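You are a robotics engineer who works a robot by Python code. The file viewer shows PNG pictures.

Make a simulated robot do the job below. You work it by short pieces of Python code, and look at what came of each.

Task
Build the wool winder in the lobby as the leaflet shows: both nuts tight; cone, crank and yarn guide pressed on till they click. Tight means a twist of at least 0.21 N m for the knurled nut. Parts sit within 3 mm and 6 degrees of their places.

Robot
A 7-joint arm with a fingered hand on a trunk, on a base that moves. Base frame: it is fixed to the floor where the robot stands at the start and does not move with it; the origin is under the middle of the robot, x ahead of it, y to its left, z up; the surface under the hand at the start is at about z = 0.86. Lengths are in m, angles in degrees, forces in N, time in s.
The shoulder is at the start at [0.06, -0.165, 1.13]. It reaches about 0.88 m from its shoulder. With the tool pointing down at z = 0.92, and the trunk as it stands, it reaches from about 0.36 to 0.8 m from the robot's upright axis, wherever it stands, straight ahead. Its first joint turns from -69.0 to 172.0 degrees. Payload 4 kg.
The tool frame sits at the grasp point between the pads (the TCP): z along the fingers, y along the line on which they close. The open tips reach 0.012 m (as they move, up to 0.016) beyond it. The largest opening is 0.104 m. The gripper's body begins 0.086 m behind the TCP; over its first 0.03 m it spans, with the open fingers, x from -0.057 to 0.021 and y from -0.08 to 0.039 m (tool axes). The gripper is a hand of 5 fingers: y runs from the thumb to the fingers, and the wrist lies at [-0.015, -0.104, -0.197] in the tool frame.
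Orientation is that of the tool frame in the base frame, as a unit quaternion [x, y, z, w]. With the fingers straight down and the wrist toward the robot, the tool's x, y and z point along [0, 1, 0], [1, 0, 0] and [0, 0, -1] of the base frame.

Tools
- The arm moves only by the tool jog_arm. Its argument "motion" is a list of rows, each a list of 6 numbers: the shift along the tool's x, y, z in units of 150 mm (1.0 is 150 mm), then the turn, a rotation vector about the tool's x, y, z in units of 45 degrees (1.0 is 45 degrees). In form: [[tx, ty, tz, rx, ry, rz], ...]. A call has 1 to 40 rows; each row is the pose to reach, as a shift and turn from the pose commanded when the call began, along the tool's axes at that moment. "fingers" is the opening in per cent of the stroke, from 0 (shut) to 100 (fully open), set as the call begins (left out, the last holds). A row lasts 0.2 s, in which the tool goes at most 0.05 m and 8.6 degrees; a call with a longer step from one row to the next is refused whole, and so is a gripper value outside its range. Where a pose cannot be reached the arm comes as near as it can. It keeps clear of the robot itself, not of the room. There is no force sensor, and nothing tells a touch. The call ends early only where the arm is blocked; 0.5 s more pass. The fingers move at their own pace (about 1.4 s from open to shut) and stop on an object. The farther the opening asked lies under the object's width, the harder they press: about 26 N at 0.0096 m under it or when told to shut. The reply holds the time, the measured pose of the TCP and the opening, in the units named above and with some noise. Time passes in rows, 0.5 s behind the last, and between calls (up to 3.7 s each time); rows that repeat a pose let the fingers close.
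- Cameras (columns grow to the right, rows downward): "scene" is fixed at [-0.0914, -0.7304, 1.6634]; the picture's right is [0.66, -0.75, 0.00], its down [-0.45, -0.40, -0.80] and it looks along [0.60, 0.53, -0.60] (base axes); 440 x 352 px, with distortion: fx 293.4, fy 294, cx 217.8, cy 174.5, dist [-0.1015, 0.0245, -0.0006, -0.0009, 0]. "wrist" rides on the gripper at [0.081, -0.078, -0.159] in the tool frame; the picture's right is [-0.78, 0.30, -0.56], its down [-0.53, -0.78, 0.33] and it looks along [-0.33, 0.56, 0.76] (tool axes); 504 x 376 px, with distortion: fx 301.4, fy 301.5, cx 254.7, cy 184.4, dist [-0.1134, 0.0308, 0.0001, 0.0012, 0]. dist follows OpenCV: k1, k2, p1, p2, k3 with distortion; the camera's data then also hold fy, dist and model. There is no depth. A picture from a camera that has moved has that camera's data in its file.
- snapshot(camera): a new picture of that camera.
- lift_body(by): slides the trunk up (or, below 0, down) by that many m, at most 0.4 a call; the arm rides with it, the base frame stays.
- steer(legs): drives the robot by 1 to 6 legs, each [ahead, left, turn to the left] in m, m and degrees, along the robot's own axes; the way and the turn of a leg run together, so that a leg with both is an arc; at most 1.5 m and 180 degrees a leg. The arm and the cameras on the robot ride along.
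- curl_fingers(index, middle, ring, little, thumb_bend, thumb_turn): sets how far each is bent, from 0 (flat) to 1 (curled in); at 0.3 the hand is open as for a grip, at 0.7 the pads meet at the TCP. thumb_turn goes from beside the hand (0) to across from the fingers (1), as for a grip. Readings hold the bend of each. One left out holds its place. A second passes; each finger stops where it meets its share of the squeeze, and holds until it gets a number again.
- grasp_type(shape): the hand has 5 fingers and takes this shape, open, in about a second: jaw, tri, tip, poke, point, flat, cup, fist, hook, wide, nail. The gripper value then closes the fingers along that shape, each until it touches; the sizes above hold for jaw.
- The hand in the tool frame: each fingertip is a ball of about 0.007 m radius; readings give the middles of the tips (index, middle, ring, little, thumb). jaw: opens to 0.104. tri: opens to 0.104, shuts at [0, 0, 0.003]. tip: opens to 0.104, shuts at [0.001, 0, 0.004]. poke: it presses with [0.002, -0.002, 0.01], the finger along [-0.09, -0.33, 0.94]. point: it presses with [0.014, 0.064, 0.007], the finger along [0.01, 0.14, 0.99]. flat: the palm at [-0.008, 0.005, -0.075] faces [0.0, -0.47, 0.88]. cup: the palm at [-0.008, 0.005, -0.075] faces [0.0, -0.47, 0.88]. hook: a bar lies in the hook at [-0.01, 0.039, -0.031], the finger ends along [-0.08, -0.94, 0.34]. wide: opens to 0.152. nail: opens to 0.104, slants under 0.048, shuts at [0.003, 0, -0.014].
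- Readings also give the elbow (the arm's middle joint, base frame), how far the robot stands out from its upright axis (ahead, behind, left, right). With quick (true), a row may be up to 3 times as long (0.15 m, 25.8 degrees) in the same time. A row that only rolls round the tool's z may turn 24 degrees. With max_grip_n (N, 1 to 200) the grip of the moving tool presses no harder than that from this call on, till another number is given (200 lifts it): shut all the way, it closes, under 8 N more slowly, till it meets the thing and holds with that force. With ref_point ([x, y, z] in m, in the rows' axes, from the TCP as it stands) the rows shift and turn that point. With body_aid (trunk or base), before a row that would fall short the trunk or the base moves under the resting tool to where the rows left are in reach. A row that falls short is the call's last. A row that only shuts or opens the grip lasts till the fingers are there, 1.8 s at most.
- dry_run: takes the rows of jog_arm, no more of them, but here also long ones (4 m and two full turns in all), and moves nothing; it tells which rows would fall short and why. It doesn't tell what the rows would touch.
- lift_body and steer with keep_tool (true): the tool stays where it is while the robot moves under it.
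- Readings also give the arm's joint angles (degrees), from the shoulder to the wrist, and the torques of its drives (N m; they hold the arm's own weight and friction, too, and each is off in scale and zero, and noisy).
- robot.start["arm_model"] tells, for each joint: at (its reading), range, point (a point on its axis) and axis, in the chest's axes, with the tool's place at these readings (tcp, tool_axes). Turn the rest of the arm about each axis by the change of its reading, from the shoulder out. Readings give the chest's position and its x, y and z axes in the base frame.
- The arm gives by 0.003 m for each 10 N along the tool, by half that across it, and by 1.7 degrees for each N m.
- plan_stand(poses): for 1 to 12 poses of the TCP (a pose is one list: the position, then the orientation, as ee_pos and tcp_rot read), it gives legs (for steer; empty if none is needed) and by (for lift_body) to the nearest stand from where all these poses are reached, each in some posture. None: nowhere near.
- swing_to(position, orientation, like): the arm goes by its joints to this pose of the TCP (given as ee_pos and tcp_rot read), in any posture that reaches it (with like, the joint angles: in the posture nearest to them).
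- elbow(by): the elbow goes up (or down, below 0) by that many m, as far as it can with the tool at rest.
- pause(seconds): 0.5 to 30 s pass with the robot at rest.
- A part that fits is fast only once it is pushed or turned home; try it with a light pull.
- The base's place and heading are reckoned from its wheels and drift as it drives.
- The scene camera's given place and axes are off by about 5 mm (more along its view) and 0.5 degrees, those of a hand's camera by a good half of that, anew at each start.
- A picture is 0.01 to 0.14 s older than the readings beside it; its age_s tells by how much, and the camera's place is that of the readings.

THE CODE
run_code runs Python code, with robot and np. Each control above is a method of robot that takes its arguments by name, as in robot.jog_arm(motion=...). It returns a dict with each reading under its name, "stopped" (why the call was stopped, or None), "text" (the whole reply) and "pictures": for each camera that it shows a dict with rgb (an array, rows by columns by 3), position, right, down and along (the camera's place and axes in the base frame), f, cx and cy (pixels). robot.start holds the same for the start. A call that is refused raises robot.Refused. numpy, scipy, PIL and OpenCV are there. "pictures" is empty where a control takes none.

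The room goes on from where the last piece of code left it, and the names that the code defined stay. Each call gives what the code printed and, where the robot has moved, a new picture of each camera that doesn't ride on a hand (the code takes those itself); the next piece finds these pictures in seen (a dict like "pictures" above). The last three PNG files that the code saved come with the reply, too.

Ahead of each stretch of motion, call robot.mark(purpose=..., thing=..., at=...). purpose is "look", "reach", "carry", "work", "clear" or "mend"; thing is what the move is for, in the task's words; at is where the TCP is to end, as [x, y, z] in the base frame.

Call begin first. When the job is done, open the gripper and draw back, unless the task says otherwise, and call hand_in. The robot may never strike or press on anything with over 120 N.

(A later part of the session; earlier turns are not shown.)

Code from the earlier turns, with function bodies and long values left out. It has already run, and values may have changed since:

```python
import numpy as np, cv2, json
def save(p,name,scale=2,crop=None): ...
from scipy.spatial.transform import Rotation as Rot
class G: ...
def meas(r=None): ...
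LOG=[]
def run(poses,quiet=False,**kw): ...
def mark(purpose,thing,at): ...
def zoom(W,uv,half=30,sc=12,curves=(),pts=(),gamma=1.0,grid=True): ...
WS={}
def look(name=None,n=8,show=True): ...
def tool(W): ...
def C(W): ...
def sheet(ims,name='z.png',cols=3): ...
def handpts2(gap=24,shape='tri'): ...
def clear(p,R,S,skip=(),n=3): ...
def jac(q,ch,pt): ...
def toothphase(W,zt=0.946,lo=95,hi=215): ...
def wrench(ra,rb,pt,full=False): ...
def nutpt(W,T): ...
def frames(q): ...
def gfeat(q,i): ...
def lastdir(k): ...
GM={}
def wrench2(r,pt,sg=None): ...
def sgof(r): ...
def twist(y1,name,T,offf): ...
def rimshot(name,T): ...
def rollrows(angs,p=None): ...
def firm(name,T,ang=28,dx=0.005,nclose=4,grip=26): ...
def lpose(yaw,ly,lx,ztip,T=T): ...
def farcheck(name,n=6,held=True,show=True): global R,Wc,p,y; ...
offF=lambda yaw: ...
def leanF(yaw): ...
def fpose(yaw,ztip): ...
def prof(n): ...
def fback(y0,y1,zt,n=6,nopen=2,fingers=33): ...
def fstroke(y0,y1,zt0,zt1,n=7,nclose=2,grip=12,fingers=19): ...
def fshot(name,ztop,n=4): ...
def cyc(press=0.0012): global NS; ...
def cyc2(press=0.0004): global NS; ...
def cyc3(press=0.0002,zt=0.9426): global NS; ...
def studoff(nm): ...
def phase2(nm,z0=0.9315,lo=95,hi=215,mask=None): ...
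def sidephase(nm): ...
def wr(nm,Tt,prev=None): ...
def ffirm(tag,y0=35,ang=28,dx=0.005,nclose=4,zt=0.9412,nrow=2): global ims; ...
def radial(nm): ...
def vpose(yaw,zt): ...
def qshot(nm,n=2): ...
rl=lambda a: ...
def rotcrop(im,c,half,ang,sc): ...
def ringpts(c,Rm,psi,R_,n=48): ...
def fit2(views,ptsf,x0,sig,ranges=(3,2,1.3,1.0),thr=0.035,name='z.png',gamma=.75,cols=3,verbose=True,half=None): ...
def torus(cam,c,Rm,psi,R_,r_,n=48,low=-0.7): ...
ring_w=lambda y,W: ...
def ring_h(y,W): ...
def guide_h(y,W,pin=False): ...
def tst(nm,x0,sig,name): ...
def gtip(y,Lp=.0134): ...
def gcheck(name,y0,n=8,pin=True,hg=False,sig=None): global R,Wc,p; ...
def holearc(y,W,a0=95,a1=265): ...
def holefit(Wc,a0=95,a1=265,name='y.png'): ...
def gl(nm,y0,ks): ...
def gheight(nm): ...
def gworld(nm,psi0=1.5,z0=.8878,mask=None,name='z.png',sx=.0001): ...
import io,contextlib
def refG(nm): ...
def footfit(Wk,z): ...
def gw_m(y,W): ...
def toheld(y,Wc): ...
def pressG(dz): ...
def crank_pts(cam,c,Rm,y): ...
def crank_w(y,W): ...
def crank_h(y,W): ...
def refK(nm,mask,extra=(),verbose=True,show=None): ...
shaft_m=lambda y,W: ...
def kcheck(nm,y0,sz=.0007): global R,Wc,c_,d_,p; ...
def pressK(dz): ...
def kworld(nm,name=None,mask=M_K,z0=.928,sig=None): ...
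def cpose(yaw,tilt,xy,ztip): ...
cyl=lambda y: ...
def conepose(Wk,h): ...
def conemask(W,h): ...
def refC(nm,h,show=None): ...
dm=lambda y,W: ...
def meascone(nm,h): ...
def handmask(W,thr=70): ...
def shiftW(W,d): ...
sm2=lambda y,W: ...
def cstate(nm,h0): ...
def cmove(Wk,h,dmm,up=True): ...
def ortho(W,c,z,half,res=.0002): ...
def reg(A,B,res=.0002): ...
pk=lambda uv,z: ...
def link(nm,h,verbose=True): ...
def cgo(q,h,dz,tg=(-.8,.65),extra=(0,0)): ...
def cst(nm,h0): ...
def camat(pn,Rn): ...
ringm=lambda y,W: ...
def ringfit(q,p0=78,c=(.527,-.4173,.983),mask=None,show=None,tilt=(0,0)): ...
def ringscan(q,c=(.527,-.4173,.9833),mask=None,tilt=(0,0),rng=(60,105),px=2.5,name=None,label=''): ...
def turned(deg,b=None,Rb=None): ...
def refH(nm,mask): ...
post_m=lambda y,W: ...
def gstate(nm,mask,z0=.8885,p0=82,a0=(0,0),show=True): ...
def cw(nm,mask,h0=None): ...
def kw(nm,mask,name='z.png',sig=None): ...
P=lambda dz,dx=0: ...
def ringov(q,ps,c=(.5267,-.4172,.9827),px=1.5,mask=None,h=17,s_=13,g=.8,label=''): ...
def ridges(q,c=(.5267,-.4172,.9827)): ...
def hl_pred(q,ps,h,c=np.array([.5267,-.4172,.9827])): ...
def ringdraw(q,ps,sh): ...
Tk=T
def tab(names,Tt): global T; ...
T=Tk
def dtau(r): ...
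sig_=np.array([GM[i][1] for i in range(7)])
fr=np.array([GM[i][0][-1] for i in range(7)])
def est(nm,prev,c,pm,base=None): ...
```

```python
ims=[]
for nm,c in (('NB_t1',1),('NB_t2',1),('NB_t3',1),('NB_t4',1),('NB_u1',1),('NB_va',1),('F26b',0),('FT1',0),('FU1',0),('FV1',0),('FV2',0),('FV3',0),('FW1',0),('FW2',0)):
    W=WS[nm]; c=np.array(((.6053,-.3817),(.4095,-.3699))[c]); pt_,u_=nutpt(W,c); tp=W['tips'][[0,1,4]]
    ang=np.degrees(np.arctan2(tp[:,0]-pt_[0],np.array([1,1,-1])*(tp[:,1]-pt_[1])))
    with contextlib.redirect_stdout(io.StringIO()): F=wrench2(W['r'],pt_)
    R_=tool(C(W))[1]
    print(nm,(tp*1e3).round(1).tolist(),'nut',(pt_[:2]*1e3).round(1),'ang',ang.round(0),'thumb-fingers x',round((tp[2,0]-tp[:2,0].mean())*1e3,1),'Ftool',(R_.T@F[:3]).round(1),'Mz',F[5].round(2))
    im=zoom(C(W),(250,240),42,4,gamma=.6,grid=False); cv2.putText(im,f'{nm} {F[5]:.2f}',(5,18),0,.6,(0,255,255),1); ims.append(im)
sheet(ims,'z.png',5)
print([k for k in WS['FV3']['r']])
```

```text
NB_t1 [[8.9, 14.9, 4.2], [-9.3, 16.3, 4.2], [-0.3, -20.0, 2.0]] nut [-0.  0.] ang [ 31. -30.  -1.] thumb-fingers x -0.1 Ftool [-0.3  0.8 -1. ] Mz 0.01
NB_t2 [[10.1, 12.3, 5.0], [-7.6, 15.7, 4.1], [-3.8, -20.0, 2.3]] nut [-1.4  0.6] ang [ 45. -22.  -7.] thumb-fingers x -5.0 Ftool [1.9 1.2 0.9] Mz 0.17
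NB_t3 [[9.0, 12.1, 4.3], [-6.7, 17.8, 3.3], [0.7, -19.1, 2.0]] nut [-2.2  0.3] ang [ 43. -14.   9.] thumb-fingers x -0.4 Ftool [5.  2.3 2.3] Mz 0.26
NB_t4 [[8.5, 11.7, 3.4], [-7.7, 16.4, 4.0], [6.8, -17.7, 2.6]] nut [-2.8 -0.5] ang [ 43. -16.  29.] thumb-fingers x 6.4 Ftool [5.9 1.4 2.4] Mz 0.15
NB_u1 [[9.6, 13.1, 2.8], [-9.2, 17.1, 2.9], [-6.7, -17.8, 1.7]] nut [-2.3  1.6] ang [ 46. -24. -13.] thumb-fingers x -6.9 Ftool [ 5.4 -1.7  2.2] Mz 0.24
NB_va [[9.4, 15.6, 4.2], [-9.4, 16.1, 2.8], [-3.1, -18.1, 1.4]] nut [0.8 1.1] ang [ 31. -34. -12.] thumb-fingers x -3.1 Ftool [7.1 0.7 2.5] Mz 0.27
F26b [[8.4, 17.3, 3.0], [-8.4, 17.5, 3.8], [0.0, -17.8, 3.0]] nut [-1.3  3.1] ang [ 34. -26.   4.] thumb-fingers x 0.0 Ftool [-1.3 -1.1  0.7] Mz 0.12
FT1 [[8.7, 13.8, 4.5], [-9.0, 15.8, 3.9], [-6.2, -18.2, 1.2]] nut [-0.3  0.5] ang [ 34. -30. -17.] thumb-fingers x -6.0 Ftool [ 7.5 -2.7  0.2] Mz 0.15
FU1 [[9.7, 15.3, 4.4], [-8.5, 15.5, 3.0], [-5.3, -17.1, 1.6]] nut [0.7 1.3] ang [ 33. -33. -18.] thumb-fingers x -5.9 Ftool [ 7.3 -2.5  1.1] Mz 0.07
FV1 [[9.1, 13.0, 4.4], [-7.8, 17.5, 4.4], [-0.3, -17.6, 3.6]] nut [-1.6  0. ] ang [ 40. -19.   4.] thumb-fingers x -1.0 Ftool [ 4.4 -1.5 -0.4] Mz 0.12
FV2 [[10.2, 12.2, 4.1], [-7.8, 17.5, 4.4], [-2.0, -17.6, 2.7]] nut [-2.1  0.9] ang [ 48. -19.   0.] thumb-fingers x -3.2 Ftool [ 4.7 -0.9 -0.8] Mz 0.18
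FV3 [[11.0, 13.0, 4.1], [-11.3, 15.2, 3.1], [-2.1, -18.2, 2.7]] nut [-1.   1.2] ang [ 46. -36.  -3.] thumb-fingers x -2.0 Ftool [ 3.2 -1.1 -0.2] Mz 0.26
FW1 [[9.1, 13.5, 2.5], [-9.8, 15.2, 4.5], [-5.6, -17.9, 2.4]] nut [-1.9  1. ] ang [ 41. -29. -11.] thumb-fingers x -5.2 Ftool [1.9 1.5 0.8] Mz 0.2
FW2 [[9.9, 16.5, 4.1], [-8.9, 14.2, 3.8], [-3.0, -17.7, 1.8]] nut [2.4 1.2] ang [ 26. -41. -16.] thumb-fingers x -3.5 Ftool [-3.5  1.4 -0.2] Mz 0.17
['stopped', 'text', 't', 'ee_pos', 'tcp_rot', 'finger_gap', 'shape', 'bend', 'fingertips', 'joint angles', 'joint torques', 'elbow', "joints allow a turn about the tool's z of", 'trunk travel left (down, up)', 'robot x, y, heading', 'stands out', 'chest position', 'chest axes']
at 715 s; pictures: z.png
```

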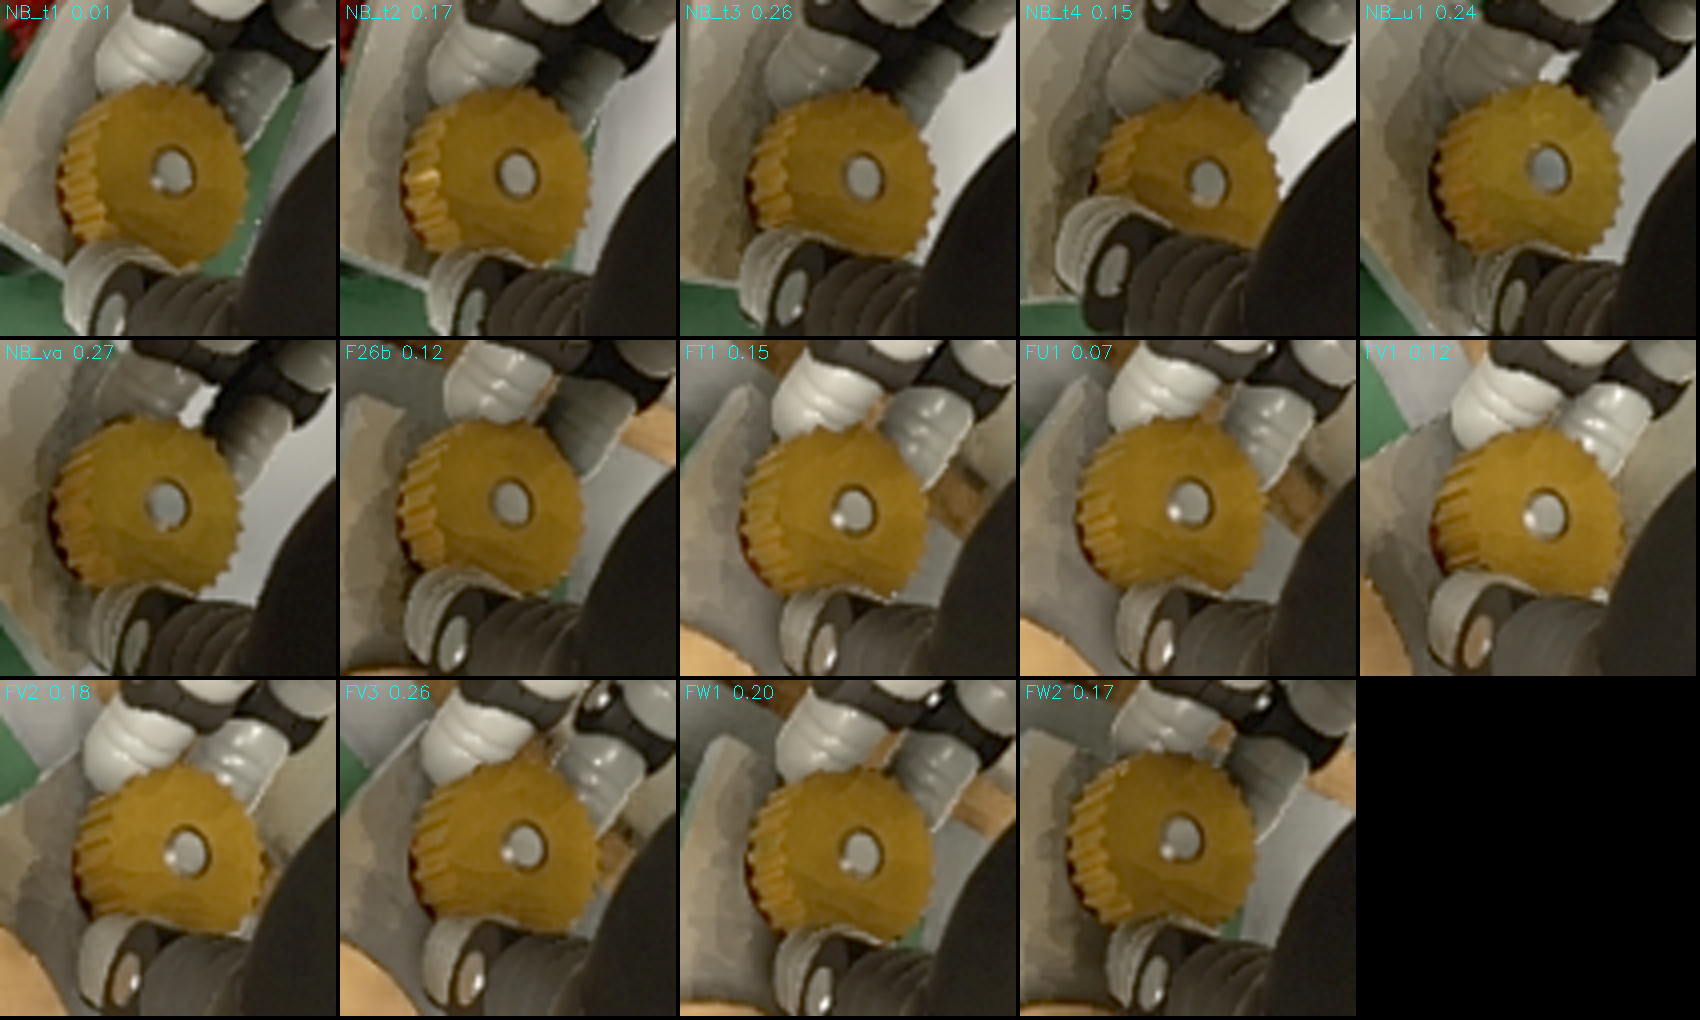

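```python
print(clear(G.p+G.off,G.R,handpts2(100),n=3))
mark('clear','wool winder',G.p)
run([(G.p,G.R)],fingers=100,max_grip_n=26)
W=look('END4',n=12,show=False); save(W,'w.png',2)
```

```text
[(88.9, 'cone3'), (100.4, 'shelf2'), (101.1, 'guidering')]
t 716.8 stop None pos [ 0.4275 -0.4089  1.0956] err mm [-2.5  1.1  0.6] rot [-0.1 -0.2 -0.1] gap 0.1021 q [86.2, 103.5, -78.8, 122.5, 77.7, -58.0, 26.4]
tool [ 0.4263 -0.4089  1.0959] off mm [-3.68  1.1   0.92] rot [-0.23 -0.12  0.11]
at 717 s; pictures: scene, w.png
```

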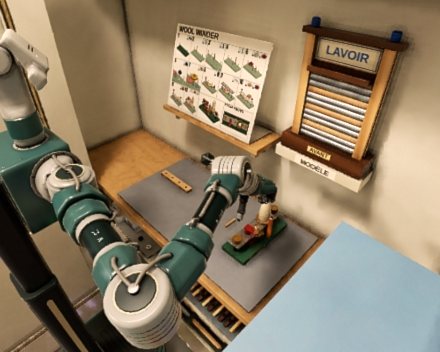

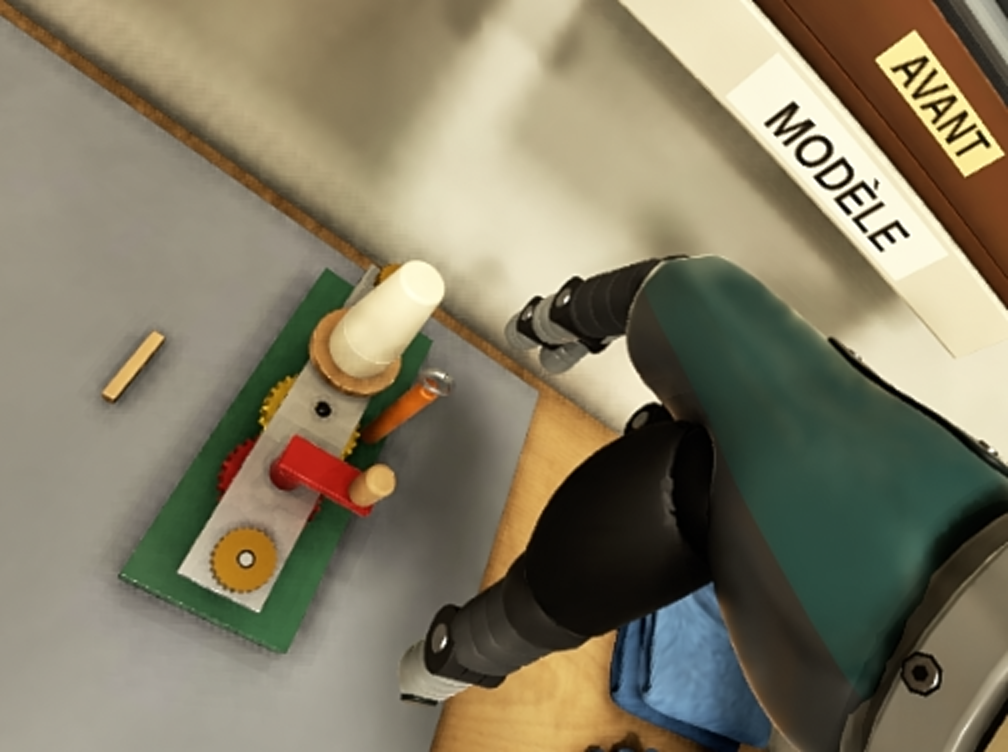

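Request:
hand_in()

```text
Handed in.
```

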